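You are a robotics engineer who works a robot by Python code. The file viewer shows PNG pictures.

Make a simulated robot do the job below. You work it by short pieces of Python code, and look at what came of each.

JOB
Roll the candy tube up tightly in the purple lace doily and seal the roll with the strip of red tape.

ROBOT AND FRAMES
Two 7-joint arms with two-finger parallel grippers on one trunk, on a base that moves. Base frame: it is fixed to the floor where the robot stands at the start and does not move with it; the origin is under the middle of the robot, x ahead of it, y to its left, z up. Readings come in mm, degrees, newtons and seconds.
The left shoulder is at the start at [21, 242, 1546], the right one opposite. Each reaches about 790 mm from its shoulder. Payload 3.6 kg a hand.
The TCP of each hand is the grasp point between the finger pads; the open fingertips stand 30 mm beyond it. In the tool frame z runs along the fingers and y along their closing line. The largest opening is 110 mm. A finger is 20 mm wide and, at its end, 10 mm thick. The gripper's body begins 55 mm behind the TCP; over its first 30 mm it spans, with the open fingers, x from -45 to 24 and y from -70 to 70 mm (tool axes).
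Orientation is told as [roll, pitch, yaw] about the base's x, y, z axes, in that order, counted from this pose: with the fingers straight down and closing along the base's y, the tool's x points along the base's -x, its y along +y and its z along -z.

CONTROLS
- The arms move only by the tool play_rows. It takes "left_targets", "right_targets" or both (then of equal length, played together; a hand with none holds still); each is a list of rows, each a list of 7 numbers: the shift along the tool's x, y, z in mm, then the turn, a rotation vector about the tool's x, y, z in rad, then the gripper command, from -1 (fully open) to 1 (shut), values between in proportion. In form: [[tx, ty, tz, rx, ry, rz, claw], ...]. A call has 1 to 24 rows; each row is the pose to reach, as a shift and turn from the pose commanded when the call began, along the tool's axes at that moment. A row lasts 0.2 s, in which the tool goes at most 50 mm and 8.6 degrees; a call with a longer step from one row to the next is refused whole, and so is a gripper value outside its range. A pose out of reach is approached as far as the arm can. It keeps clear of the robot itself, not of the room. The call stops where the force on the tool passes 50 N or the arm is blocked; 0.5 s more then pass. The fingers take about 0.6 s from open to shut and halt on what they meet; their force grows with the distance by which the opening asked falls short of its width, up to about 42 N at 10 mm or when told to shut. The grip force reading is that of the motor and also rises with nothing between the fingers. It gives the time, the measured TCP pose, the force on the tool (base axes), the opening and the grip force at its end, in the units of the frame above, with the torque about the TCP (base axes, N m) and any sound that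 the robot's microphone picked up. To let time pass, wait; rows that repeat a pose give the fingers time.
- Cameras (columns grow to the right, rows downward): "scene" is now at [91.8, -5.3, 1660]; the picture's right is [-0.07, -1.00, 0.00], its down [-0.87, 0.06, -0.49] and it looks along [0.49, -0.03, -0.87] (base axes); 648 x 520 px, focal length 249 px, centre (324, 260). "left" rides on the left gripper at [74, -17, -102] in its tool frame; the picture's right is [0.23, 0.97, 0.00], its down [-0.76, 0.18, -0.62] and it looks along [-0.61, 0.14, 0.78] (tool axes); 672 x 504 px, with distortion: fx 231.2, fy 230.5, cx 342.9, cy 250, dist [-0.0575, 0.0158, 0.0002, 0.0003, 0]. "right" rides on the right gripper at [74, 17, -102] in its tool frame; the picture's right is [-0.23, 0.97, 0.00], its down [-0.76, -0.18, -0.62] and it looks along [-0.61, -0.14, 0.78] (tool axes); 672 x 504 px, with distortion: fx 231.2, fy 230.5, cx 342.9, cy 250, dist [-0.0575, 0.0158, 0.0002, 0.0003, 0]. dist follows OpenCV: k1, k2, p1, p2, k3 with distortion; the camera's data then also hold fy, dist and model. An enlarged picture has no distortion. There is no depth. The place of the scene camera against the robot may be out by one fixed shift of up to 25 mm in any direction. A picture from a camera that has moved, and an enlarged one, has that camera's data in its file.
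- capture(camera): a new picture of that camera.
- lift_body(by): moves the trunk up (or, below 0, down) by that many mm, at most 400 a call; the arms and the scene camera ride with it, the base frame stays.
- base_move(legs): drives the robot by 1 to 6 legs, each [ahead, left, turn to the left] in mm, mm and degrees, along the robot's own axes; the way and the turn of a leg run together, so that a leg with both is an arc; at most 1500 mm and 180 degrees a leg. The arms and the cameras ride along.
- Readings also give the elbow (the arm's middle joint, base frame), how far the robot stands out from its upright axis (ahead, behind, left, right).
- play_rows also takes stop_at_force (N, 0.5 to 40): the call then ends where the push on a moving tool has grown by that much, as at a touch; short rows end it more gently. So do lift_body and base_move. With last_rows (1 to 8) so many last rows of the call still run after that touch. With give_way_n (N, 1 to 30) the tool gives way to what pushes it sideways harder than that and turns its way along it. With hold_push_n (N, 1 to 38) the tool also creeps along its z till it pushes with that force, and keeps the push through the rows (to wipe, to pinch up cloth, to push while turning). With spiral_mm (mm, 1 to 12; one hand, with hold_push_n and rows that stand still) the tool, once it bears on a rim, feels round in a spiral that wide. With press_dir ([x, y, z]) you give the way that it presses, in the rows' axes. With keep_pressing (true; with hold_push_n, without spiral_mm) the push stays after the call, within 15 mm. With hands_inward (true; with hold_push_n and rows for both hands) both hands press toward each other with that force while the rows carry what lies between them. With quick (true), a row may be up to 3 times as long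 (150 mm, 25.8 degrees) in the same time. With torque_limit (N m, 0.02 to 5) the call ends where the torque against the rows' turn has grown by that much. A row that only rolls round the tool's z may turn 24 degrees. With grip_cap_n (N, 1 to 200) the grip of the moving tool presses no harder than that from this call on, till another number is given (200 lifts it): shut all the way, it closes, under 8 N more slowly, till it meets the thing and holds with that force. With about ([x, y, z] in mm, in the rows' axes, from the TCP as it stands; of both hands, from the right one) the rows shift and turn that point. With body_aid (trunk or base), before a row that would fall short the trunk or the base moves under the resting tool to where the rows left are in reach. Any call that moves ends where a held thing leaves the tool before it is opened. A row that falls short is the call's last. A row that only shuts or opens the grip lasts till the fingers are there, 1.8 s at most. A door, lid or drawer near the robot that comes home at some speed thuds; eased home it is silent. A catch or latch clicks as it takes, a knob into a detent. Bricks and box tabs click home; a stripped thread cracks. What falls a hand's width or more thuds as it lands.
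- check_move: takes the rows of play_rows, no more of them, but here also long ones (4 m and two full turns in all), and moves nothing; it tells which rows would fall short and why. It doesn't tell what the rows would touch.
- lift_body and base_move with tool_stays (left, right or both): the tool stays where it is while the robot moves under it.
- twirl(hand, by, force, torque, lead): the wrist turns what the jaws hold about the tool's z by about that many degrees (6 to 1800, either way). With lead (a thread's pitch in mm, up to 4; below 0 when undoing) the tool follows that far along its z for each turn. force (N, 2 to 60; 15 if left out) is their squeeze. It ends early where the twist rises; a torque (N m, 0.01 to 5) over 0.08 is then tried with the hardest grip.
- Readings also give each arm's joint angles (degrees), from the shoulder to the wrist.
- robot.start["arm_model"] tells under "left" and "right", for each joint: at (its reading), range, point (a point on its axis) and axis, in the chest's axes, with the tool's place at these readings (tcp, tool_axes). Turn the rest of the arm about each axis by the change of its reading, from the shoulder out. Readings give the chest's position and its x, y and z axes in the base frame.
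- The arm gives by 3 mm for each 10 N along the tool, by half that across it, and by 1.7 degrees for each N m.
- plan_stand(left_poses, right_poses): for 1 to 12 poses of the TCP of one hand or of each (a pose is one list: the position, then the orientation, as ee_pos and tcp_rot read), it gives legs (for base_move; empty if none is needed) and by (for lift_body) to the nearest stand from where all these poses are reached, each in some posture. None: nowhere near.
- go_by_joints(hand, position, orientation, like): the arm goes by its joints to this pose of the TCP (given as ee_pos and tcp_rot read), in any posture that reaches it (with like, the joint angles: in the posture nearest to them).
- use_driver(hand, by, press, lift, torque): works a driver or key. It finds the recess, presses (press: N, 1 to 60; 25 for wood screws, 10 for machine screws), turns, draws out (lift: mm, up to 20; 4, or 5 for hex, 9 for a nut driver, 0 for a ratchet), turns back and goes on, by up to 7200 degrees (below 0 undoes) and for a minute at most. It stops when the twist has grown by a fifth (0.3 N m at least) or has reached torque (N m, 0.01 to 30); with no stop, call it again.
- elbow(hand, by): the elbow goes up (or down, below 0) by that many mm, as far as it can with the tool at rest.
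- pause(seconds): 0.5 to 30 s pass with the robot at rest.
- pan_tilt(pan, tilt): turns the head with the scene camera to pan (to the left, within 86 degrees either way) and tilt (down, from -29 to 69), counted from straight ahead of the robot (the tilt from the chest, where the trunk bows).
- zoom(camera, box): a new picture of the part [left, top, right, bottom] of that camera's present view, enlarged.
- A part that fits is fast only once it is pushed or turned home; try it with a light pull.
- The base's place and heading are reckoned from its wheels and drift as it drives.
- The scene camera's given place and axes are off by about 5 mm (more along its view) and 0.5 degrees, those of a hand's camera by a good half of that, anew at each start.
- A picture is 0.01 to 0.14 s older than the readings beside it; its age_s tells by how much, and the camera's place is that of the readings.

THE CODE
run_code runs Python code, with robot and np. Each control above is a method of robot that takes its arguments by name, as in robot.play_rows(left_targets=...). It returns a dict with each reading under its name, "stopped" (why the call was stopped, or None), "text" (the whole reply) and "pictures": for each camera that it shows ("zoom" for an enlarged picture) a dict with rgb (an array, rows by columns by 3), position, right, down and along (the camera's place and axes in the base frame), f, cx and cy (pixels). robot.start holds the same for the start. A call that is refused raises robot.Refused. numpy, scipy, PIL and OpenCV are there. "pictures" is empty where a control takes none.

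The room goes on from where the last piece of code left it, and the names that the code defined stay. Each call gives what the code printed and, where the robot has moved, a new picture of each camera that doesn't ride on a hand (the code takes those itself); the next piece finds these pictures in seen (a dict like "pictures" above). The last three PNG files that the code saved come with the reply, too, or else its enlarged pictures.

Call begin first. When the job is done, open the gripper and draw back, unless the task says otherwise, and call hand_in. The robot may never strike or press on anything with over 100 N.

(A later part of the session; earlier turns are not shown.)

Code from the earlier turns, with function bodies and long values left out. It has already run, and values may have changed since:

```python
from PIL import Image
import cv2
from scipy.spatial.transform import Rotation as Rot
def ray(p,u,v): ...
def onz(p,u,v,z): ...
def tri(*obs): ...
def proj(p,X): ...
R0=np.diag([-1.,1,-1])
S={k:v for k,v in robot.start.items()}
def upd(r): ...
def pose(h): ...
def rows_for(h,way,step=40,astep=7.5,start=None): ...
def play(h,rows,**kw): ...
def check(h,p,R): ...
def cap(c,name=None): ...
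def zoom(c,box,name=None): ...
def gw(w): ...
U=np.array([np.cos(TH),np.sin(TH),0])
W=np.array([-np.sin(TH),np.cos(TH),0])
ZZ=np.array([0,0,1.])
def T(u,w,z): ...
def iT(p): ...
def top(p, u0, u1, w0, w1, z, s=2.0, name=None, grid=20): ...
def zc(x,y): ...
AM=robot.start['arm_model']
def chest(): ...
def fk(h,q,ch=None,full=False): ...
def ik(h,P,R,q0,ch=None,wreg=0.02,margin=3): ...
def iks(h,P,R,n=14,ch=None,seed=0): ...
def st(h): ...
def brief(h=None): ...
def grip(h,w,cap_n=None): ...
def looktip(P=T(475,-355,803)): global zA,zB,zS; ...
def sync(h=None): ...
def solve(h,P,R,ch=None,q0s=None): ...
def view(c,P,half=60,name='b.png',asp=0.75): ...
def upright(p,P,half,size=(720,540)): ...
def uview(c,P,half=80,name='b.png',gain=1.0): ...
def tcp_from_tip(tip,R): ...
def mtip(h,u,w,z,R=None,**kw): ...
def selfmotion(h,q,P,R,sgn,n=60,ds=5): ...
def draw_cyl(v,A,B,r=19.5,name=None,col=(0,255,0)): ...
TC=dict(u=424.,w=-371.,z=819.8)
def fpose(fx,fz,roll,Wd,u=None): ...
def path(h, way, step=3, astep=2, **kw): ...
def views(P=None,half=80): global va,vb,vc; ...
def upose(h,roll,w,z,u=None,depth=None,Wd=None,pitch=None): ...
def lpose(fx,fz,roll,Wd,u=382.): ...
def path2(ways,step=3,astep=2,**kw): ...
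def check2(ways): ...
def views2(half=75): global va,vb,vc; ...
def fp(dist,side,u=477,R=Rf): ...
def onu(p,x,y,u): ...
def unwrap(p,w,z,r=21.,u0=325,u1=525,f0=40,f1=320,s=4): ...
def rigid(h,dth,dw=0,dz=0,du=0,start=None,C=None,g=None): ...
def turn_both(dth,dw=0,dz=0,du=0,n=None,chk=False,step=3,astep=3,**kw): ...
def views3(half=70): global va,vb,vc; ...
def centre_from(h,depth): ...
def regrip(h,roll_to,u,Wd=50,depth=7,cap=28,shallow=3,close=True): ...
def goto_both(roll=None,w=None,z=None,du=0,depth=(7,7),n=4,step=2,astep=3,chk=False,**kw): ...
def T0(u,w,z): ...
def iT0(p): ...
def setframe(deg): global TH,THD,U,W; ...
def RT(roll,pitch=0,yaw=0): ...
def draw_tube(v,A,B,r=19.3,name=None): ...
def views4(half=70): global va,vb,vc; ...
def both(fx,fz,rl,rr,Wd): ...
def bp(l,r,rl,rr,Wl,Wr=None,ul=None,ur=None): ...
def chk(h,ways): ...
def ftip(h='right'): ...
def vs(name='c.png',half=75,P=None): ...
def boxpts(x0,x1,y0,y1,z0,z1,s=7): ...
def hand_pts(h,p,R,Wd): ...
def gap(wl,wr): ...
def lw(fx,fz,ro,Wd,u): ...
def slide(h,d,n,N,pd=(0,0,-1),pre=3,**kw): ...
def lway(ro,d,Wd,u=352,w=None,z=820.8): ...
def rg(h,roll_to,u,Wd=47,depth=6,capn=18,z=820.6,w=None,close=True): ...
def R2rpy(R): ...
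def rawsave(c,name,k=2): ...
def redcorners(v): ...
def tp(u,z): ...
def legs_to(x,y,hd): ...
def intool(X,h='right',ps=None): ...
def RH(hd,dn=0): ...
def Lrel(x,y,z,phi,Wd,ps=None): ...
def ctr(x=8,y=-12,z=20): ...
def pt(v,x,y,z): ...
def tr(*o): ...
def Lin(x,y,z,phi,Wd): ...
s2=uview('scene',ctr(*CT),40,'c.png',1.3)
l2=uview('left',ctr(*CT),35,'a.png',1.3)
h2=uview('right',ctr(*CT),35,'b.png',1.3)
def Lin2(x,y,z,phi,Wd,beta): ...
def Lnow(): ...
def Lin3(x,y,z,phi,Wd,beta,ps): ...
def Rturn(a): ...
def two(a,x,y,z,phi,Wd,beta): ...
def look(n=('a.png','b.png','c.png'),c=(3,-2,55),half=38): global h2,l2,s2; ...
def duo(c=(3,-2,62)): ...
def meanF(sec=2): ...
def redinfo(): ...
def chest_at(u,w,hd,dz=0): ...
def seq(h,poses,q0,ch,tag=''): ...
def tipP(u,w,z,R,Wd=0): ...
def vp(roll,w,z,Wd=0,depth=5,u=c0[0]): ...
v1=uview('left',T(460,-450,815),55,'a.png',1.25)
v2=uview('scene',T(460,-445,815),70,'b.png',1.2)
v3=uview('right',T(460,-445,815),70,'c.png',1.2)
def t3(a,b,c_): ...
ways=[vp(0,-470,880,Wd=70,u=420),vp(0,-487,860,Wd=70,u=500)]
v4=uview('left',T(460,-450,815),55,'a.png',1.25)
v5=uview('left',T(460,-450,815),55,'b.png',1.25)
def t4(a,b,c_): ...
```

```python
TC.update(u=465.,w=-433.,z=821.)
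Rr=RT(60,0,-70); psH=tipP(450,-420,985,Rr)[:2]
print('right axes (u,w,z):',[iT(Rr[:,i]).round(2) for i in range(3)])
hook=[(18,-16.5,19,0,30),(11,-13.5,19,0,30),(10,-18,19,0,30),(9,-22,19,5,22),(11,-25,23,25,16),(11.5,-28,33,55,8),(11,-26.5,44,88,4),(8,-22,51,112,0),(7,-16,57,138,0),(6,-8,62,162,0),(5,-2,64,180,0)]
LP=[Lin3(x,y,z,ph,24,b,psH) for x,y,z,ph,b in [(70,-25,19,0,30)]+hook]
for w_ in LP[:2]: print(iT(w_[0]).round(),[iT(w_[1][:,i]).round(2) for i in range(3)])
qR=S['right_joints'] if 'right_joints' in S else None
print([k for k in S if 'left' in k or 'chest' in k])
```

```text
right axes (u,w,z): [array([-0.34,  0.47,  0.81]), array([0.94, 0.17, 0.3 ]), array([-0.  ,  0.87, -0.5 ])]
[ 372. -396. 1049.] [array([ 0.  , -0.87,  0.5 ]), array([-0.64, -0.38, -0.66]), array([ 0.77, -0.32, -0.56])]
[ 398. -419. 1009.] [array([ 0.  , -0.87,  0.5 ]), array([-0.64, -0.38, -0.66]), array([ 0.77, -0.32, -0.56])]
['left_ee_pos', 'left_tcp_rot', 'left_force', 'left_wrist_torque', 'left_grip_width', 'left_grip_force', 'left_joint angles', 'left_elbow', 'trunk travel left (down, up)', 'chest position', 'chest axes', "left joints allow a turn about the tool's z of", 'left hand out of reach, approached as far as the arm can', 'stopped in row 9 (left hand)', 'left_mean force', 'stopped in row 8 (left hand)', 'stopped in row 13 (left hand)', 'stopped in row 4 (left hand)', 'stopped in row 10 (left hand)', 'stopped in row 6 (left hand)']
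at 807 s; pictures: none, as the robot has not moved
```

```python
ch=chest()
qr=S['right_joint angles']; ql=S['left_joint angles']
pr,Rr0=pose('right')
def interp(a,b,n):
    rv=Rot.from_matrix(a[1].T@b[1]).as_rotvec()
    return [(a[0]+(b[0]-a[0])*i/n,a[1]@Rot.from_rotvec(rv*i/n).as_matrix()) for i in range(1,n+1)]
qrH=seq('right',interp((pr,Rr0),psH,6),qr,ch,'right')
qlE=seq('left',LP,[1,-11,-28,120,16,-74,138],ch,'left')
print(AM['left']['range'],AM['right']['range'])
print([gap(w_,(*psH,1.0)) for w_ in LP])
```

```text
right
  [80, 58, -73, 116, 127, -80, 94] e0 m28@4 elb[299, -954, 1217] wr[444, -706, 1252]
  [77, 55, -74, 113, 124, -73, 100] e0 m31@4 elb[309, -940, 1201] wr[453, -689, 1222]
  [74, 51, -75, 110, 121, -64, 107] e0 m34@4 elb[317, -924, 1184] wr[458, -672, 1191]
  [70, 47, -76, 107, 118, -56, 114] e0 m37@4 elb[322, -908, 1165] wr[459, -653, 1159]
  [67, 43, -77, 104, 114, -47, 121] e0 m40@4 elb[326, -891, 1146] wr[456, -633, 1127]
  [64, 39, -78, 101, 108, -37, 130] e0 m42@7 elb[328, -871, 1127] wr[450, -611, 1095]
left
  [1, -15, -21, 139, 34, -105, 141] e0 m5@4 elb[15, -348, 957] wr[226, -335, 1155]
  [1, -12, -24, 129, 27, -90, 138] e0 m11@2 elb[13, -336, 953] wr[252, -358, 1115]
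  [2, -12, -24, 128, 26, -88, 138] e0 m11@2 elb[15, -335, 953] wr[257, -361, 1110]
  [1, -12, -25, 128, 26, -88, 138] e0 m11@2 elb[10, -335, 953] wr[253, -362, 1108]
  [6, -12, -21, 127, 39, -102, 137] e0 m11@2 elb[35, -329, 954] wr[270, -344, 1122]
  [12, -3, -19, 125, 58, -107, 126] e0 m19@4 elb[61, -278, 952] wr[290, -312, 1125]
  [21, 5, -20, 120, 75, -115, 106] e0 m24@4 elb[99, -224, 965] wr[323, -289, 1136]
  [27, 10, -23, 115, 82, -118, 78] e0 m29@4 elb[122, -198, 979] wr[346, -281, 1143]
  [30, 11, -26, 113, 81, -119, 57] e0 m31@4 elb[137, -189, 988] wr[356, -288, 1149]
  [32, 12, -27, 111, 82, -116, 30] e0 m33@4 elb[144, -181, 995] wr[366, -284, 1150]
  [34, 13, -28, 109, 82, -114, 5] e0 m35@4 elb[153, -176, 1001] wr[376, -282, 1152]
  [36, 13, -29, 107, 82, -113, -13] e0 m36@2 elb[159, -174, 1006] wr[383, -283, 1154]
[[-66.0, 170.0], [-23.0, 147.0], [-147.0, 147.0], [2.0, 144.0], [-164.0, 164.0], [-164.0, 164.0], [-172.0, 172.0]] [[-66.0, 170.0], [-23.0, 147.0], [-147.0, 147.0], [2.0, 144.0], [-164.0, 164.0], [-164.0, 164.0], [-172.0, 172.0]]
[58.7, 9.2, 2.0, 3.3, 3.1, 3.9, 3.5, 5.1, 8.3, 13.1, 19.3, 24.1]
at 807 s; pictures: none, as the robot has not moved
```

```python
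def trial(tip,Rr,q0=[10,-5,-40,115,26,-80,138]):
    ps=tipP(*tip,Rr)[:2]
    LP=[Lin3(x,y,z,ph,24,b,ps) for x,y,z,ph,b in [(60,-25,19,0,30)]+hook]
    print('---',tip)
    seq('right',[ps],qrH,ch)
    seq('left',[LP[i] for i in (0,1,4,5,7,9,11)],q0,ch)
trial((480,-420,1000),RT(60,0,-70))
trial((480,-400,1000),RT(60,0,-60))
trial((480,-400,1000),RT(45,0,-70))
trial((480,-400,1000),RT(70,0,-70))
print(iT(ch[0]))
```

```text
--- (480, -420, 1000)

  [66, 37, -76, 95, 115, -42, 126] e0 m46@7 elb[336, -861, 1132] wr[480, -611, 1110]

  [11, -10, -23, 133, 36, -104, 149] e0 m11@4 elb[58, -314, 955] wr[260, -340, 1161]
  [11, -8, -26, 125, 30, -93, 147] e0 m15@2 elb[58, -307, 954] wr[282, -358, 1130]
  [15, -7, -23, 123, 43, -102, 145] e0 m16@2 elb[78, -298, 958] wr[300, -344, 1137]
  [20, 1, -22, 120, 61, -105, 131] e0 m24@2 elb[100, -251, 963] wr[320, -312, 1140]
  [33, 10, -24, 109, 84, -116, 78] e0 m33@2 elb[153, -191, 997] wr[376, -281, 1158]
  [38, 12, -28, 105, 83, -115, 29] e0 m35@2 elb[172, -181, 1013] wr[396, -284, 1165]
  [42, 12, -30, 100, 83, -112, -14] e0 m35@2 elb[185, -177, 1025] wr[413, -283, 1169]
--- (480, -400, 1000)

  [66, 34, -75, 93, 112, -42, 119] e0 m51@4 elb[341, -844, 1127] wr[480, -591, 1110]

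  [3, -3, -26, 135, 22, -83, 145] e0 m9@4 elb[12, -288, 945] wr[232, -340, 1126]
  [5, -3, -28, 126, 18, -74, 144] e0 m18@4 elb[23, -289, 946] wr[260, -356, 1098]
  [10, -1, -26, 125, 31, -84, 142] e0 m19@4 elb[45, -271, 948] wr[276, -341, 1108]
  [16, 10, -27, 124, 48, -86, 128] e0 m20@4 elb[69, -208, 958] wr[292, -307, 1113]
  [32, 23, -33, 116, 72, -93, 75] e0 m28@4 elb[127, -130, 1006] wr[341, -272, 1140]
  [40, 26, -40, 112, 73, -91, 30] e0 m32@4 elb[151, -110, 1033] wr[360, -273, 1150]
  [45, 28, -44, 109, 74, -87, -13] e0 m35@4 elb[167, -101, 1052] wr[376, -271, 1156]
--- (480, -400, 1000)

  [79, 30, -86, 93, 107, -52, 149] e0 m23@7 elb[368, -821, 1178] wr[480, -556, 1156]

  [10, 4, -16, 133, 51, -90, 155] e0 m11@4 elb[42, -241, 948] wr[260, -281, 1135]
  [10, 1, -20, 125, 44, -82, 150] e0 m19@4 elb[46, -258, 948] wr[282, -306, 1109]
  [14, 5, -20, 122, 57, -86, 148] e0 m22@4 elb[66, -231, 954] wr[300, -291, 1113]
  [18, 12, -19, 118, 72, -84, 126] e0 m26@4 elb[78, -190, 964] wr[320, -260, 1107]
  [29, 17, -21, 106, 92, -97, 65] e0 m38@4 elb[124, -155, 993] wr[376, -225, 1117]
  [33, 17, -22, 101, 90, -99, 16] e0 m40@2 elb[143, -155, 1003] wr[396, -226, 1124]
  [36, 15, -22, 97, 91, -99, -28] e0 m38@2 elb[156, -159, 1010] wr[413, -224, 1128]
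--- (480, -400, 1000)

  [56, 33, -66, 91, 121, -40, 112] e0 m43@5 elb[318, -847, 1091] wr[480, -607, 1075]

  [12, -12, -24, 133, 31, -111, 144] e0 m11@2 elb[65, -328, 959] wr[260, -349, 1173]
  [12, -9, -26, 125, 26, -99, 143] e0 m14@2 elb[63, -311, 956] wr[282, -361, 1139]
  [15, -10, -22, 123, 38, -110, 141] e0 m13@2 elb[82, -315, 961] wr[300, -349, 1148]
  [21, -4, -20, 121, 57, -118, 129] e0 m19@2 elb[107, -276, 965] wr[320, -318, 1156]
  [35, 6, -23, 110, 84, -132, 84] e0 m29@2 elb[164, -209, 1000] wr[376, -291, 1180]
  [40, 8, -27, 105, 83, -130, 35] e0 m31@2 elb[183, -195, 1017] wr[396, -295, 1186]
  [44, 9, -29, 101, 83, -126, -9] e0 m32@2 elb[196, -189, 1030] wr[413, -295, 1190]
[  15.21319504 -503.11708249 1258.5       ]
at 807 s; pictures: none, as the robot has not moved
```

```python
RrH=RT(60,0,-60); psH=tipP(475,-400,1000,RrH)[:2]
ways=[vp(0,-440,940,Wd=24,u=360),vp(-20,-340,990,Wd=24,u=380)]
chk('left',ways); path('left',ways,step=25,astep=6)
A0=Lin3(60,-25,19,0,24,30,psH)
ch=chest()
qA,e=ik('left',A0[0],A0[1],[5,-3,-28,130,20,-80,145],ch); print(qA.round(),e)
q0=np.array(S['left_joint angles'])
for t in np.linspace(0,1,9):
    P,R,pts=fk('left',q0+(qA-q0)*t,ch,full=True)
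    hp=np.array([iT(x) for x in hand_pts('left',P,R,24)[::7]])
    print(round(t,2),iT(P).round(),'elb',iT(pts[3]).round(),'umax',hp[:,0].max().round(),'wmin',hp[:,1].min().round(),'zmin',hp[:,2].min().round())
```

```text
every row is in reach
left T [ 380.3 -331.3 1012.7] rot [19.9, -0.1, -167.2] F [-0.3 -0.8  0.6] w 24.1 gf 0.0 q [ 75.  41. -77. 110. 114. -94. -96.] elb [ 197.  -39. 1174.]
[  2.  -2. -27. 136.  22. -83. 146.] 0.0013347834469695276
0.0 [ 379. -333. 1012.] elb [ 200.  -42. 1174.] umax 474.0 wmin -380.0 zmin 976.0
0.12 [ 375. -381. 1000.] elb [ 203.  -65. 1132.] umax 453.0 wmin -428.0 zmin 963.0
0.25 [ 372. -425.  999.] elb [ 196.  -92. 1090.] umax 424.0 wmin -457.0 zmin 964.0
0.38 [ 371. -462. 1008.] elb [ 181. -120. 1050.] umax 422.0 wmin -487.0 zmin 976.0
0.5 [ 373. -484. 1025.] elb [ 158. -151. 1015.] umax 420.0 wmin -516.0 zmin 996.0
0.62 [ 380. -488. 1042.] elb [ 127. -183.  985.] umax 413.0 wmin -526.0 zmin 1013.0
0.75 [ 389. -473. 1054.] elb [  91. -216.  963.] umax 417.0 wmin -505.0 zmin 1023.0
0.88 [ 395. -438. 1056.] elb [  50. -250.  949.] umax 429.0 wmin -480.0 zmin 1016.0
1.0 [ 391. -387. 1044.] elb [   8. -285.  945.] umax 429.0 wmin -442.0 zmin 1000.0
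at 810 s; pictures: scene
```

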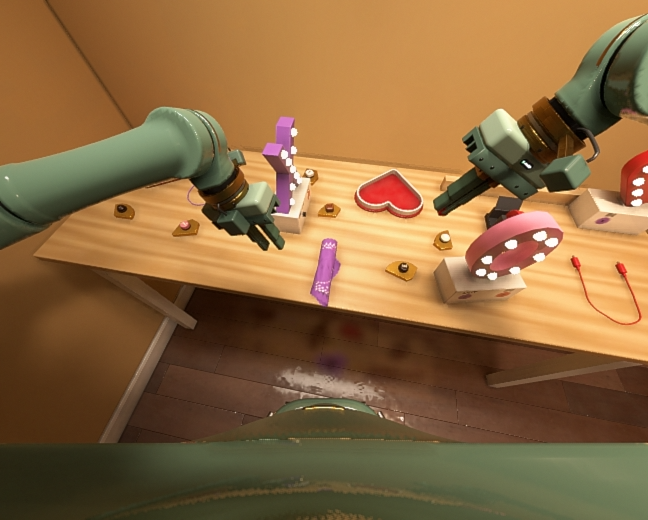

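```python
def R2rpy(R): return Rot.from_matrix(R@R0.T).as_euler('xyz',degrees=True)
print(R2rpy(pose('left')[1]), S['left_tcp_rot'])
A1=(A0[0]+45*W,A0[1],A0[2])
qA,e=ik('left',A1[0],A1[1],qA,ch); print(qA.round(),e)
try:
    r=upd(robot.go_by_joints(hand='left',position=[float(x) for x in A1[0]],orientation=[float(x) for x in R2rpy(A1[1])],like=[float(x) for x in qA])); print(r['stopped']); sync(); brief()
except robot.Refused as e: print('REF',e)
pl=(*pose('left'),gw(24))
print([gap(pl,(*w_,1.0)) for w_ in interp(pose('right'),psH,8)])
chk('right',[(*w_,1.0) for w_ in interp(pose('right'),psH,8)])
```

```text
[ 1.990e+01 -1.000e-01 -1.672e+02] [19.9, -0.1, -167.2]
[  3.   4. -19. 138.  32. -83. 145.] 0.0033339970044272346
None
left T [ 391.4 -344.2 1043.9] rot [-59.9, 30.0, 103.0] F [ 0.9 -0.3  0.2] w 24.1 gf 0.1 q [  75.   48. -100.  138.  155.   78.    7.] elb [ 166.  -16. 1170.]
right T [ 426.  -630.4 1116.2] rot [29.9, 0.0, 16.4] F [-0.  -0.5  0.1] w 1.8 gf 21.9 q [ 83.  63. -71. 119. 129. -88.  86.] elb [ 286. -970. 1229.]
[212.5, 190.3, 162.9, 137.0, 113.5, 92.8, 73.2, 62.9]
every row is in reach
at 814 s; pictures: scene
```

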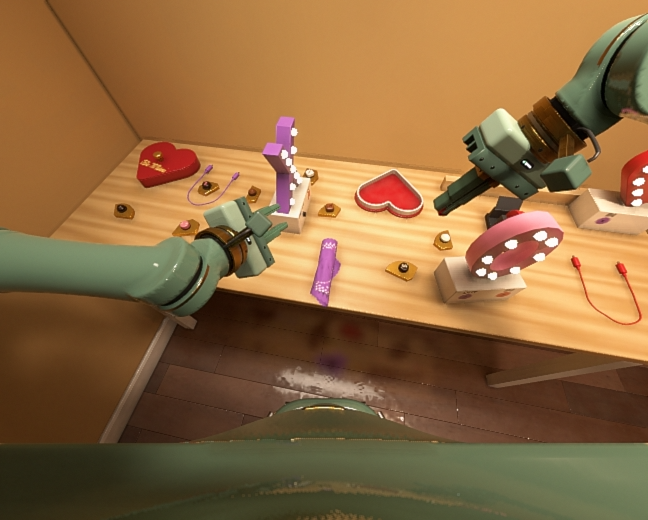

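```python
ch=chest()
LP=[Lin3(x,y,z,ph,24,b,psH) for x,y,z,ph,b in [(60,-25,19,0,30)]+hook]
Rr1=RT(55,0,0); ps1=tipP(465,-433-27,821+33,Rr1)[:2]
mid=interp(psH,ps1,4)
LQ=[Lin3(7,-2,64,180,8,90*(i+1)/4,mid[i]) for i in range(4)]
seq('left',LP+LQ,S['left_joint angles'],ch,'from present')
seq('left',LP+LQ,[5,-3,-28,130,20,-80,145],ch,'planned')
seq('right',[psH]+mid,qrH,ch,'right')
print([iT(LQ[-1][1][:,i]).round(2) for i in range(3)])
print([gap(LQ[i],(*mid[i],1.0)) for i in range(4)])
```

```text
from present
  [75, 38, -101, 136, 151, 89, 4] e0 m8@4 elb[206, -53, 1158] wr[227, -340, 1126]
  [72, 33, -101, 127, 151, 84, 7] e0 m13@5 elb[216, -73, 1143] wr[255, -356, 1098]
  [72, 33, -100, 125, 152, 82, 7] e0 m12@5 elb[218, -76, 1141] wr[261, -358, 1094]
  [71, 32, -101, 126, 151, 83, 7] e0 m13@5 elb[218, -77, 1139] wr[258, -360, 1091]
  [105, 22, -133, 126, 161, 70, 41] e0 m3@5 elb[269, -115, 1289] wr[271, -341, 1108]
  [112, 24, -140, 125, 160, 52, 36] e0 m4@5 elb[258, -105, 1318] wr[287, -307, 1113]
  [116, 26, -144, 121, 161, 31, 17] e7 m3@3 elb[246, -94, 1337] wr[315, -277, 1123]
  [116, 28, -144, 116, 161, 19, -10] e19 m3@3 elb[240, -85, 1335] wr[337, -259, 1125]
  [116, 28, -144, 114, 161, 17, -33] e31 m3@3 elb[242, -86, 1334] wr[348, -255, 1124]
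  [116, 28, -144, 111, 161, 13, -57] e30 m3@3 elb[241, -87, 1337] wr[360, -250, 1129]
  [117, 27, -144, 109, 161, 10, -78] e29 m3@3 elb[242, -90, 1340] wr[372, -247, 1134]
  [117, 26, -144, 107, 161, 8, -94] e28 m3@3 elb[244, -94, 1343] wr[379, -248, 1139]
  [102, 31, -124, 105, 78, -27, -1] e0 m23@3 elb[244, -74, 1272] wr[385, -279, 1125]
  [93, 29, -118, 95, 99, -31, -24] e0 m29@3 elb[253, -87, 1230] wr[409, -286, 1091]
  [83, 25, -110, 83, 115, -40, -40] e0 m37@3 elb[257, -108, 1183] wr[435, -295, 1053]
  [75, 18, -104, 68, 127, -51, -53] e0 m37@5 elb[261, -144, 1142] wr[462, -307, 1013]
planned
  [2, -2, -27, 136, 22, -83, 146] e0 m8@4 elb[8, -285, 944] wr[227, -340, 1126]
  [5, -3, -28, 127, 17, -75, 145] e0 m17@4 elb[20, -285, 945] wr[255, -356, 1098]
  [5, -3, -28, 125, 17, -73, 145] e0 m19@4 elb[24, -285, 946] wr[261, -358, 1094]
  [4, -3, -29, 126, 16, -73, 145] e0 m18@4 elb[20, -285, 945] wr[258, -360, 1091]
  [9, 0, -27, 126, 31, -84, 143] e0 m18@4 elb[42, -266, 947] wr[271, -341, 1108]
  [16, 11, -27, 125, 48, -85, 129] e0 m19@4 elb[67, -203, 958] wr[287, -307, 1113]
  [26, 20, -31, 121, 65, -90, 106] e0 m23@4 elb[103, -147, 986] wr[316, -282, 1129]
  [33, 25, -35, 117, 72, -91, 77] e0 m27@4 elb[126, -120, 1011] wr[336, -272, 1140]
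  [38, 27, -40, 116, 72, -93, 58] e0 m28@4 elb[143, -111, 1026] wr[346, -278, 1147]
  [41, 28, -42, 114, 73, -90, 31] e0 m30@4 elb[151, -101, 1038] wr[355, -273, 1150]
  [44, 30, -44, 112, 74, -87, 7] e0 m32@4 elb[160, -94, 1050] wr[365, -270, 1153]
  [46, 30, -46, 110, 74, -86, -11] e0 m34@4 elb[166, -92, 1058] wr[371, -271, 1156]
  [45, 28, -48, 105, 79, -85, -15] e0 m39@4 elb[167, -104, 1049] wr[385, -279, 1125]
  [45, 24, -50, 95, 84, -85, -22] e0 m47@2 elb[175, -123, 1042] wr[409, -286, 1091]
  [45, 19, -51, 83, 90, -86, -30] e0 m42@2 elb[186, -149, 1036] wr[435, -295, 1053]
  [46, 12, -51, 68, 95, -88, -40] e0 m35@2 elb[202, -183, 1036] wr[462, -307, 1013]
right
  [66, 34, -76, 95, 111, -42, 120] e0 m49@4 elb[341, -846, 1128] wr[475, -591, 1110]
  [60, 35, -73, 93, 111, -43, 100] e0 m51@4 elb[327, -851, 1107] wr[474, -603, 1077]
  [55, 35, -71, 90, 111, -45, 80] e0 m53@5 elb[313, -854, 1087] wr[472, -616, 1045]
  [50, 34, -68, 87, 111, -46, 60] e0 m53@5 elb[299, -855, 1070] wr[469, -628, 1013]
  [45, 34, -65, 84, 110, -47, 40] e0 m54@5 elb[284, -854, 1053] wr[465, -640, 980]
[array([ 0.  ,  0.82, -0.57]), array([1., 0., 0.]), array([ 0.  , -0.57, -0.82])]
[24.0, 24.0, 24.0, 24.1]
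at 814 s; pictures: none, as the robot has not moved
```

```python
E=LP[-1]; E=(E[0]-40*U+10*ZZ,E[1],E[2])
qE,e=ik('left',E[0],E[1],[46,30,-46,110,74,-86,-11],ch); print(qE.round(),e,iT(E[0]))
def preview(h,q1,Wd=24):
    q0=np.array(S[h+'_joint angles'])
    for t in np.linspace(0,1,9):
        P,R,pts=fk(h,q0+(np.array(q1)-q0)*t,chest(),full=True)
        hp=np.array([iT(x) for x in hand_pts(h,P,R,Wd)[::7]])
        print(round(t,2),iT(P).round(),'elb',iT(pts[3]).round(),'umax',hp[:,0].max().round(),'w',hp[:,1].min().round(),hp[:,1].max().round(),'zmin',hp[:,2].min().round())
preview('left',qE)
```

```text
[ 44.  34. -46. 120.  75. -89.  -4.] 0.002366525542502599 [ 426.16025404 -352.89969171 1023.58012702]
0.0 [ 391. -343. 1044.] elb [ 167.  -15. 1171.] umax 429.0 w -397.0 -221.0 zmin 1000.0
0.12 [ 402. -400. 1109.] elb [ 170.  -22. 1157.] umax 435.0 w -427.0 -235.0 zmin 1037.0
0.25 [ 384. -444. 1161.] elb [ 171.  -29. 1143.] umax 412.0 w -475.0 -252.0 zmin 1078.0
0.38 [ 354. -474. 1184.] elb [ 170.  -37. 1129.] umax 383.0 w -505.0 -269.0 zmin 1095.0
0.5 [ 330. -490. 1176.] elb [ 169.  -44. 1114.] umax 389.0 w -522.0 -281.0 zmin 1097.0
0.62 [ 326. -491. 1144.] elb [ 166.  -52. 1100.] umax 396.0 w -524.0 -286.0 zmin 1068.0
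0.75 [ 347. -471. 1099.] elb [ 161.  -59. 1085.] umax 409.0 w -505.0 -273.0 zmin 1045.0
0.88 [ 385. -426. 1055.] elb [ 155.  -67. 1071.] umax 432.0 w -456.0 -251.0 zmin 1028.0
1.0 [ 426. -353. 1024.] elb [ 148.  -75. 1058.] umax 462.0 w -380.0 -219.0 zmin 991.0
at 814 s; pictures: none, as the robot has not moved
```

```python
def gbj(h,ps,like):
    try:
        r=upd(robot.go_by_joints(hand=h,position=[float(x) for x in ps[0]],orientation=[float(x) for x in R2rpy(ps[1])],like=[float(x) for x in like])); print(r['stopped'],r['text'][:300]); sync(); brief(h)
    except robot.Refused as e: print('REF',e)
gbj('left',E,qE)
```

```text
None time_s: 817.3
left_ee_pos: [494.9, -248.5, 1024.0]
left_tcp_rot: [30.0, -30.0, -77.0]
left_force: [0.2, 0.3, -0.2]
left_wrist_torque: [0.01, 0.0, -0.02]
left_grip_width: 24.1
left_grip_force: 0.0
left_joint angles: [43.3, 33.6, -45.6, 120.4, 74.9, -89.6, -4.3]
left_elbow: [160.1, -40.9, 1059.2]
righ
left T [ 426.3 -353.5 1024. ] rot [30.0, -30.0, -77.0] F [ 0.3  0.2 -0.2] w 24.1 gf 0.0 q [ 43.  34. -46. 120.  75. -90.  -4.] elb [ 147.  -76. 1059.]
at 817 s; pictures: scene
```

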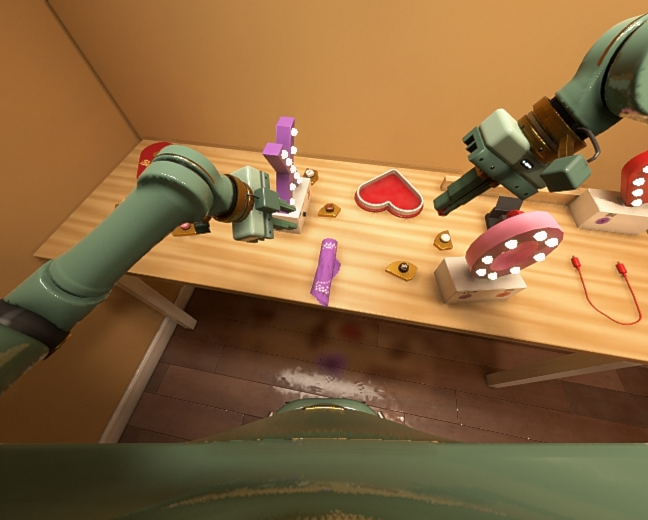

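```python
back=LP[::-1]
for w_ in back:
    hp=np.array([iT(x) for x in hand_pts('left',w_[0],w_[1],24)[::5]]); print(hp[:,0].max().round(),end=' ')
print()
chk('left',back)
```

```text
502.0 496.0 484.0 468.0 455.0 457.0 459.0 460.0 460.0 464.0 458.0 429.0 
every row is in reach
at 817 s; pictures: scene
```

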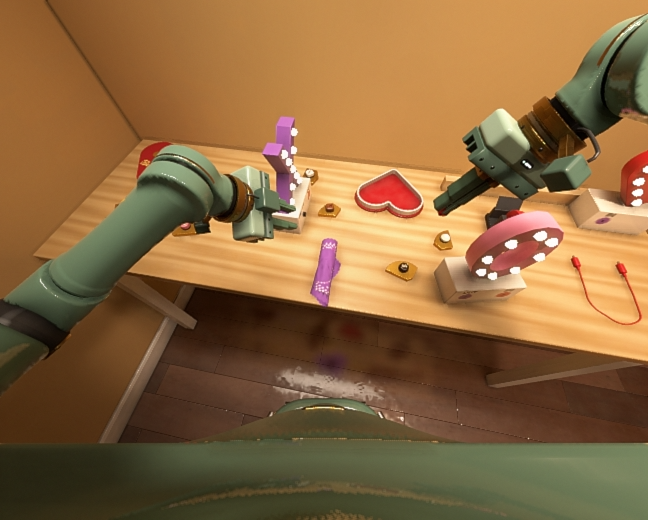

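```python
for k in (back[:1],back[1:4],back[4:7],back[7:9],back[9:11],back[11:]):
    r=path('left',k,step=12,astep=6)
    if r['stopped']: break
    print('   err',(pose('left')[0]-k[-1][0]).round(1),np.degrees(Rot.from_matrix(pose('left')[1].T@k[-1][1]).magnitude()).round(1))
```

```text
left T [ 468.2 -351.7 1011.6] rot [29.9, -30.0, -77.0] F [-0.8  0.2  0.7] w 24.1 gf 0.0 q [ 46.  30. -46. 110.  75. -86. -11.] elb [ 164.  -92. 1052.]
   err [ 1.7  1.6 -2. ] 0.1
left T [ 441.2 -361.4 1004.9] rot [-21.9, -35.9, 6.6] F [ 0.3 -0.2  0.6] w 24.1 gf 0.1 q [ 37.  26. -39. 116.  71. -93.  58.] elb [ 139. -114. 1025.]
   err [ 0.7 -1.2  0. ] 0.2
left T [ 420.5 -395.4 1009.4] rot [-54.9, 15.8, 80.6] F [-0.  -0.1 -0.5] w 24.1 gf 0.0 q [ 14.   8. -25. 125.  48. -87. 126.] elb [  62. -223.  956.]
   err [ 1.3 -1.4  1.3] 0.1
left T [ 422.8 -406.7 1007.4] rot [-59.7, 29.7, 102.9] F [ 0.4 -0.1 -1. ] w 24.1 gf 0.0 q [  4.  -3. -28. 125.  16. -73. 144.] elb [  19. -287.  947.]
   err [ 0.3  0.7 -1.8] 0.5
left T [ 419.  -403.4 1015.4] rot [-59.8, 29.7, 102.9] F [-0.7 -0.2  0.5] w 24.1 gf 0.0 q [  4.  -3. -28. 127.  18. -75. 144.] elb [  19. -286.  944.]
   err [-0.8 -0.  -0.4] 0.4
left T [ 391.2 -388.8 1043.7] rot [-59.8, 29.7, 102.9] F [-0.   1.2  0.8] w 24.1 gf 0.0 q [  2.  -3. -27. 136.  22. -84. 145.] elb [   5. -287.  945.]
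   err [ 0.1 -1.3  0. ] 0.4
at 830 s; pictures: scene
```

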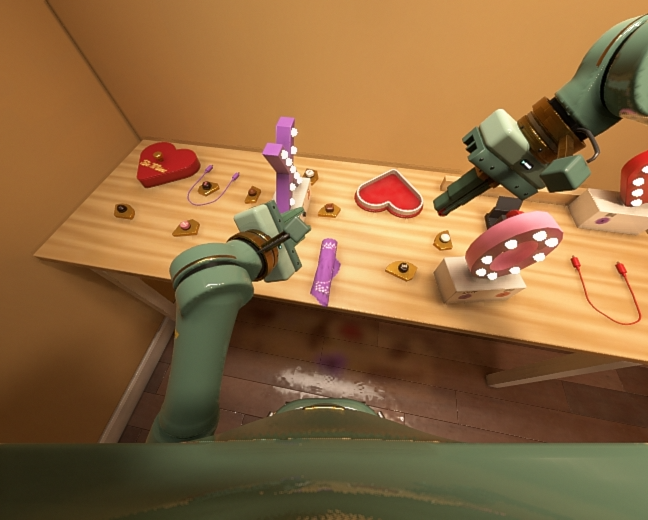

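```python
pl=(*pose('left'),gw(24))
W_=[(*w_,1.0) for w_ in interp(pose('right'),psH,8)]
print([gap(pl,w_) for w_ in W_])
path('right',W_,step=15,astep=4); upd(robot.pause(seconds=0.6)); brief()
look(c=(3,-10,20),half=30)
```

```text
[174.4, 149.3, 122.4, 97.2, 75.6, 56.5, 46.8, 51.0]
right T [ 476.4 -425.1 1015.2] rot [40.8, 48.6, -27.6] F [-0.   0.4  0.5] w 1.8 gf 21.8 q [ 65.  34. -75.  94. 111. -42. 120.] elb [ 343. -844. 1127.]
left T [ 391.4 -388.6 1043.3] rot [-59.8, 29.7, 102.9] F [-0.5 -0.8  0.2] w 24.1 gf 0.2 q [  2.  -3. -27. 136.  22. -84. 145.] elb [   8. -287.  945.]
right T [ 476.4 -425.1 1015.1] rot [40.8, 48.6, -27.6] F [-0.   0.3  0.4] w 1.8 gf 21.6 q [ 65.  34. -75.  94. 111. -42. 120.] elb [ 343. -844. 1127.]
at 836 s; pictures: scene, a.png, b.png, c.png
```

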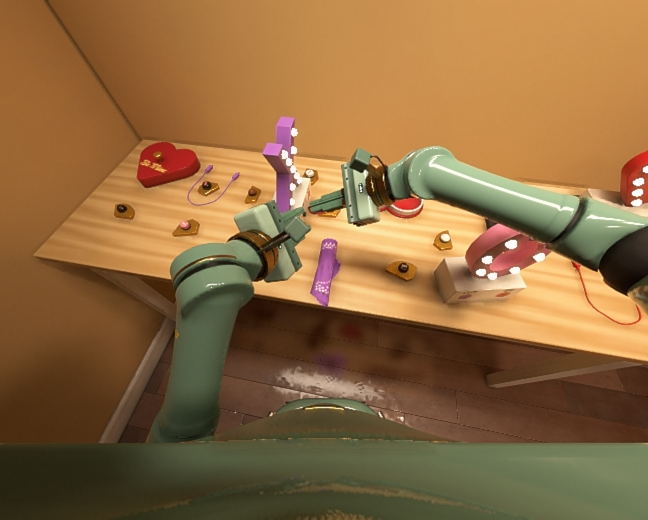

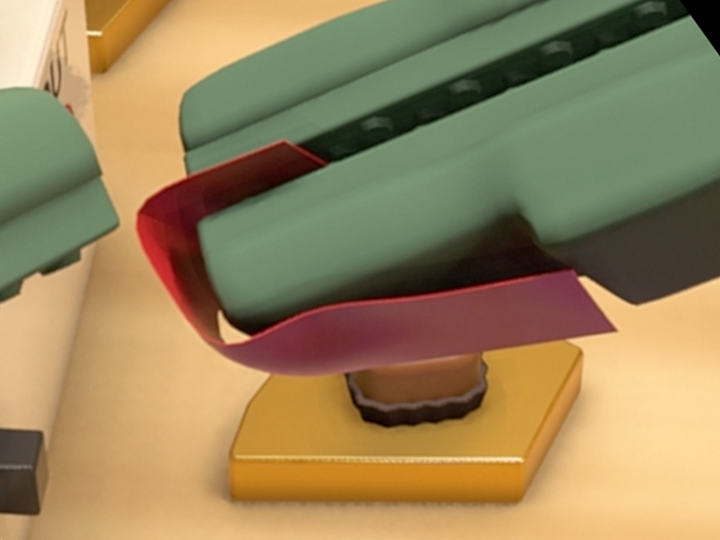

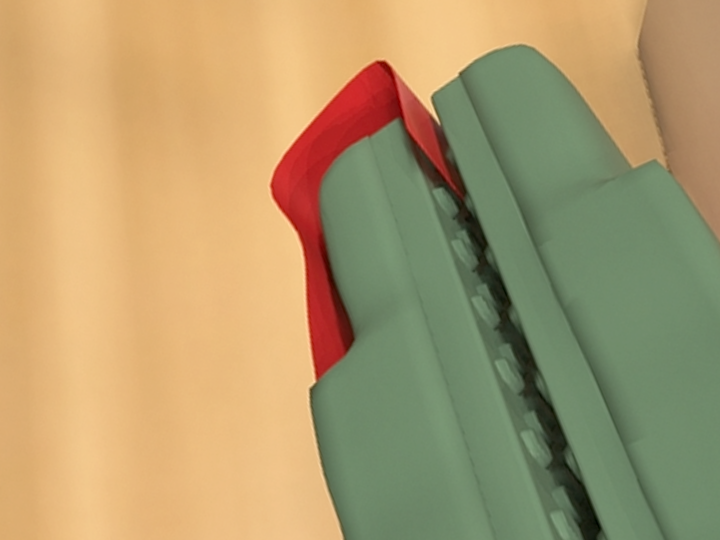

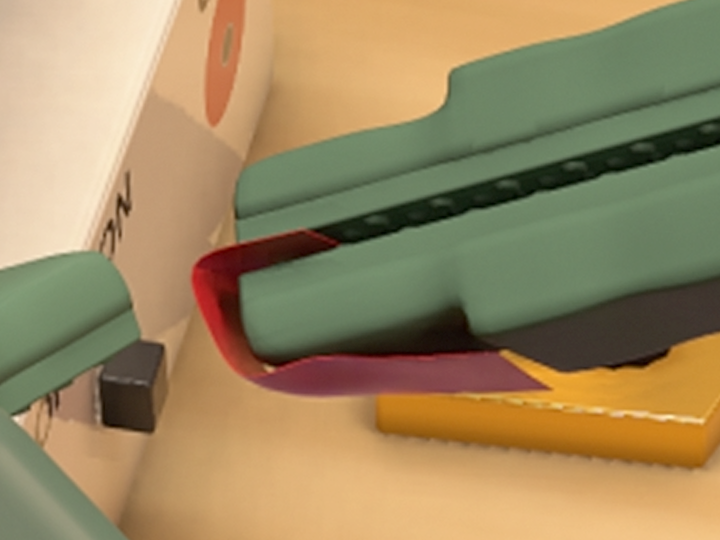

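```python
sync(); ps=pose('right')
path('left',[Lin3(35,-22,19,0,24,30,ps),Lin3(20,-17,19,0,24,30,ps)],step=5); upd(robot.pause(seconds=0.6)); print(Lnow())
look(c=(10,-12,19),half=24)
def mark(v,pts,name,ps=None):
    p,R=ps or pose('right'); im=v['rgb'].copy()
    for q_ in pts:
        x,y=proj(v,p+R@np.array(q_,float))[0]; cv2.circle(im,(int(x),int(y)),3,(0,255,255),-1)
    Image.fromarray(im).save(name)
L=Lnow()
pts=[L+np.array([0,0,10]),L-np.array([0,0,10]),(10,-1,30),(10,1,30),(10,-11,30),(10,-11,10)]
mark(l2,pts,'a.png');mark(h2,pts,'b.png');mark(s2,pts,'c.png')
```

```text
left T [ 418.3 -399.5 1017.2] rot [-59.9, 30.2, 103.4] F [ 0.4 -0.8  0.2] w 24.1 gf 0.1 q [  4.  -3. -27. 128.  18. -75. 144.] elb [  20. -287.  949.]
[ 21.6 -17.4  21.2]
at 839 s; pictures: scene, a.png, b.png, c.png
```

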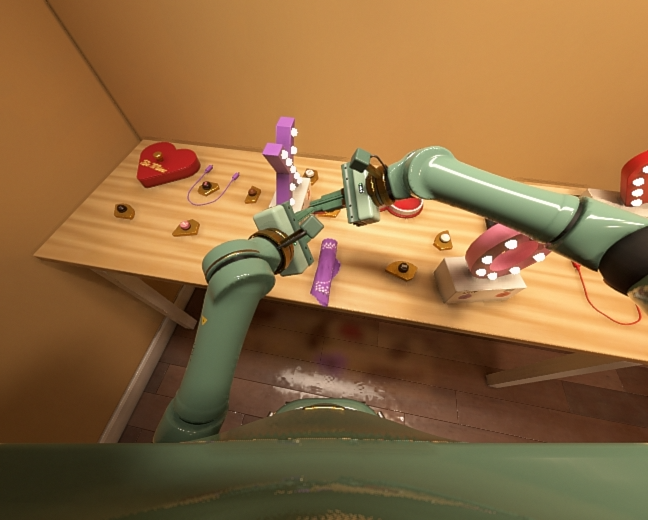

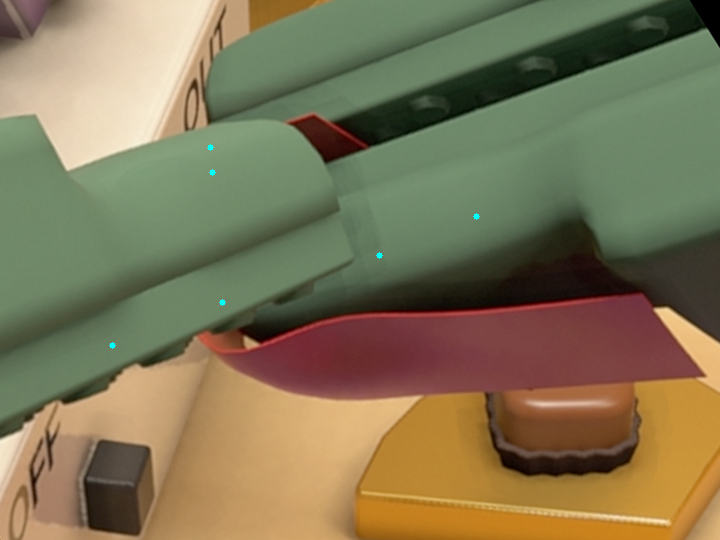

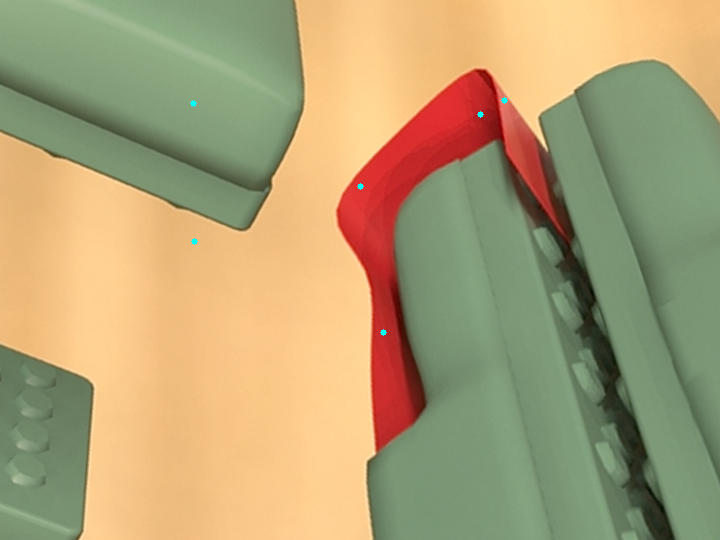

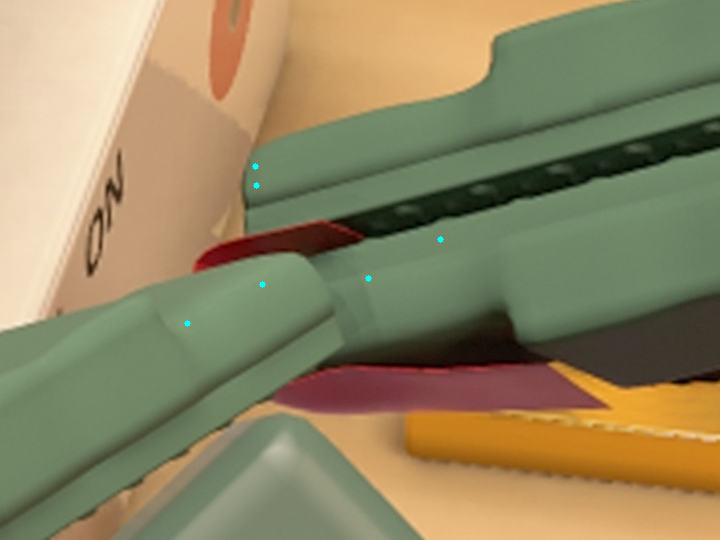

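```python
OFF=np.zeros(3)
def Lgo(x,y,z,phi,beta,Wd=24,n=2,step=1.5,astep=2,tol=0.7,**kw):
    global OFF
    ps=pose('right'); tgt=np.array([x,y,z],float)
    for i in range(n):
        r=play('left',rows_for('left',[Lin3(*(tgt+OFF),phi,Wd,beta,ps)],step,astep),**kw)
        if r['stopped']: print('STOP',r['stopped']); sync('left'); break
        e=tgt-Lnow()
        if np.abs(e).max()<tol or i==n-1: break
        OFF=np.clip(OFF+0.7*e,-3,3)
    print('L',Lnow(),'F',S['left_force'],S['right_force'],'OFF',OFF.round(1))
Lgo(16,-16,19,0,30,n=3)
Lgo(13,-15,19,0,30,n=2,step=1,stop_at_force=2.5)
look(c=(10,-12,19),half=24)
```

```text
L [ 16.7 -15.2  18.4] F [-0.3, -0.7, 0.2] [0.1, 0.3, -0.6] OFF [-0.4 -0.8 -2.2]
L [ 12.8 -15.6  18.8] F [0.8, 1.0, -0.1] [-0.1, -0.9, -0.3] OFF [-0.4 -0.8 -2.2]
at 842 s; pictures: scene, a.png, b.png, c.png
```

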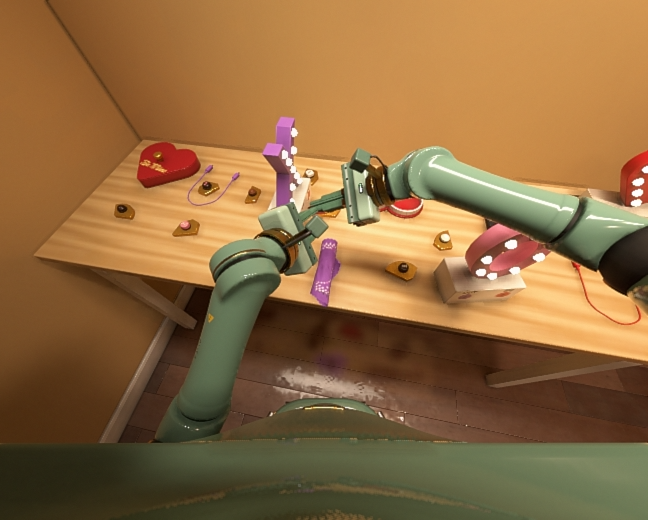

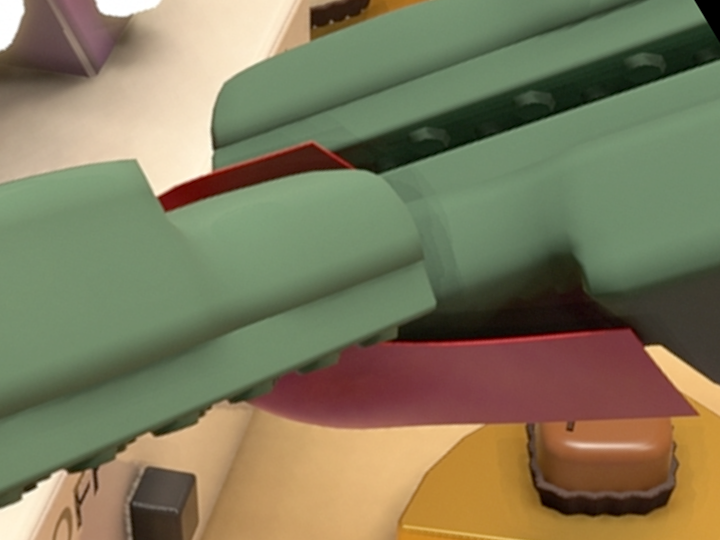

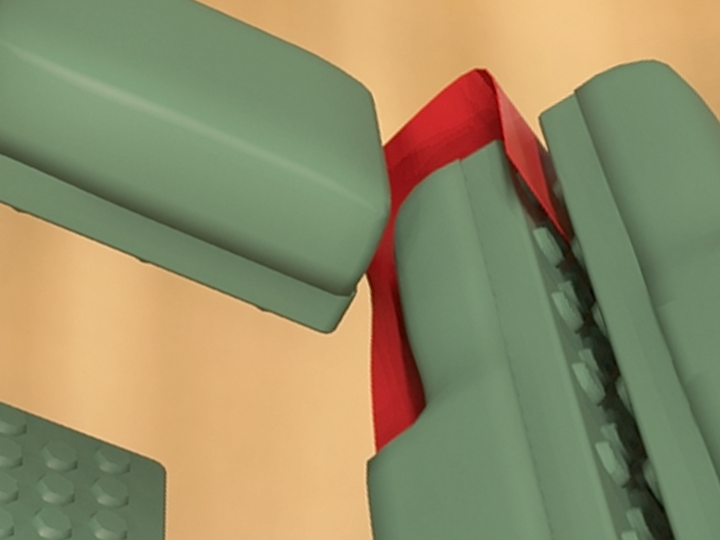

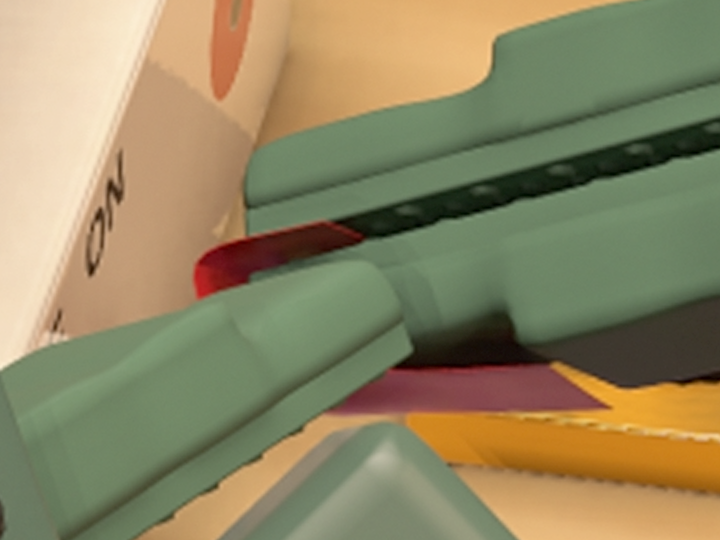

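```python
tr((l2,436,305),(h2,331,332))
tr((l2,423,263),(h2,355,292))
tr((l2,314,143),(h2,508,163))
# tape edge: points along left-camera rays against the right camera's silhouette
p,R=pose('right')
edge=np.array([(370,290),(373,330),(373,380),(376,450)],float)
for px in [(385,341),(450,341),(520,337),(580,332),(630,328)]:
    o,d=ray(l2,*px); ts=np.linspace(100,200,1001); X=o+ts[:,None]*d; q=proj(h2,X)
    xe=np.interp(q[:,1],edge[:,1],edge[:,0]); i=np.argmin(abs(q[:,0]-xe)); print(px,intool(X[i]),q[i].round())
```

```text
[  9.1 -15.2  14.3] [0.5, 0.5]
[ 10.6 -12.6  14.4] [0.7, 0.7]
[ 9.1 -0.5 23. ] [0.2, 0.2]
(385, 341) [  4.  -14.6  20.9] [373. 337.]
(450, 341) [  3.1 -15.5  16.4] [374. 389.]
(520, 337) [  2.3 -16.3  11.4] [375. 443.]
(580, 332) [  1.9 -17.    7.2] [376. 490.]
(630, 328) [  1.5 -17.5   3.8] [376. 530.]
at 842 s; pictures: none, as the robot has not moved
```

```python
ps=pose('right')
chk('left',[Lin3(13,-15,19,0,24,40,ps),Lin3(8,-15,19,0,24,40,ps)])
Lgo(13,-15,19,0,40,n=2)
Lgo(10,-14.5,19,0,40,n=1,step=0.8,stop_at_force=2.0)
look(c=(10,-12,19),half=24)
```

```text
every row is in reach
L [ 14.7 -14.4  20.9] F [0.3, 0.4, 0.4] [0.7, 0.4, -0.1] OFF [ 0.3  0.4 -0.9]
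L [ 12.  -13.7  19.1] F [-2.2, 0.5, 1.0] [0.5, 0.7, -0.7] OFF [ 0.3  0.4 -0.9]
at 846 s; pictures: scene, a.png, b.png, c.png
```

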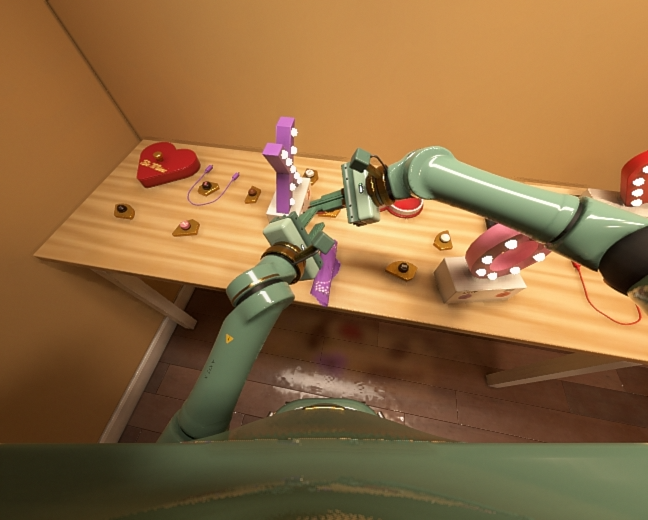

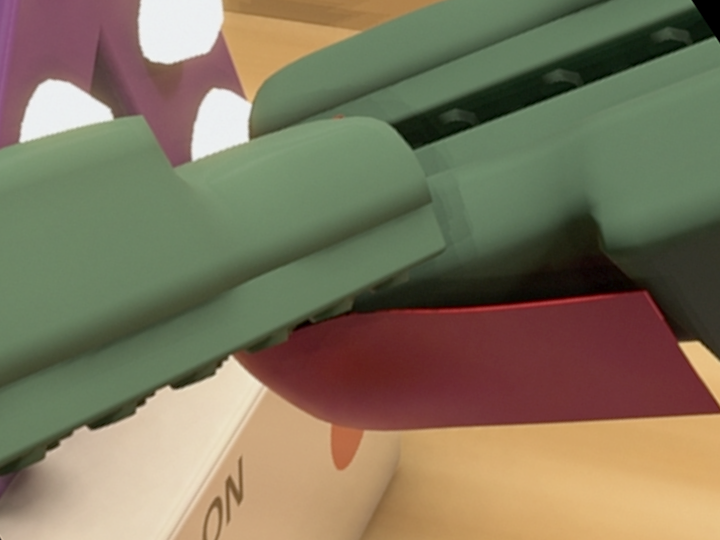

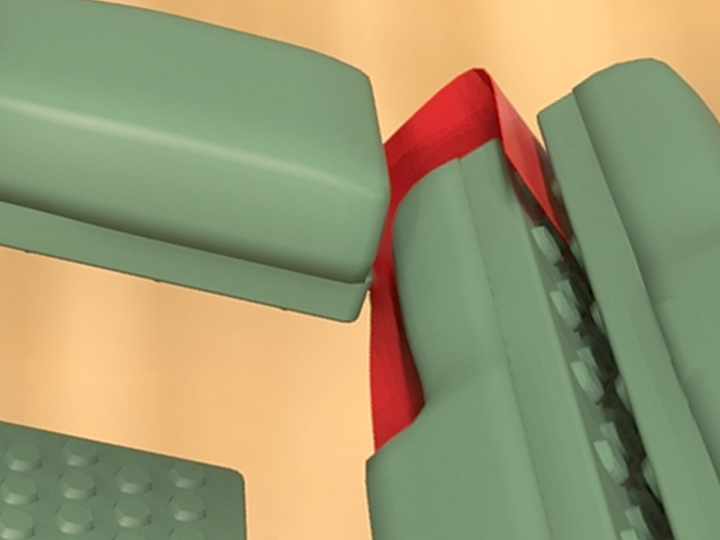

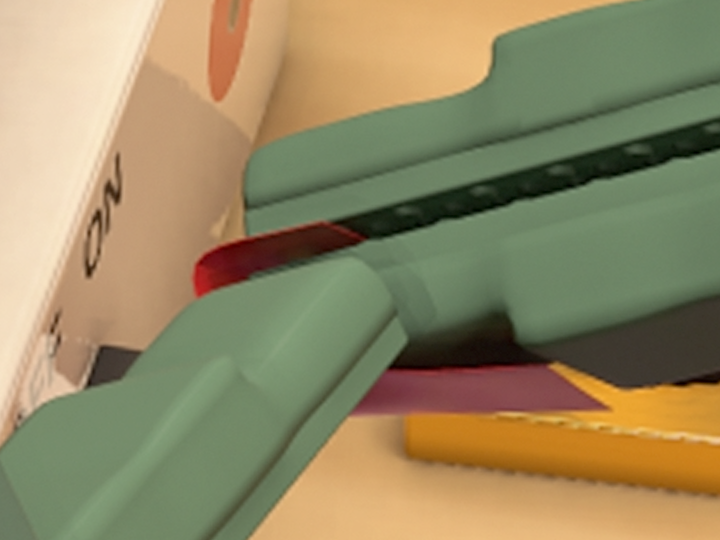

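```python
OFF[:]=(0.3,0,-0.9)
Lgo(9.5,-16.5,19,0,40,n=1,step=0.7)
upd(robot.pause(seconds=0.5)); print(Lnow(),S['left_mean force'] if 'left_mean force' in S else '',S['left_force'])
look(c=(10,-12,19),half=24)
```

```text
L [ 11.7 -14.4  20. ] F [-0.9, 3.1, 1.9] [-0.4, -3.7, -3.2] OFF [ 0.3  0.  -0.9]
[ 11.5 -14.6  20.1] [-0.43, 2.42, 2.39] [-0.6, 2.1, 3.5]
at 847 s; pictures: scene, a.png, b.png, c.png
```

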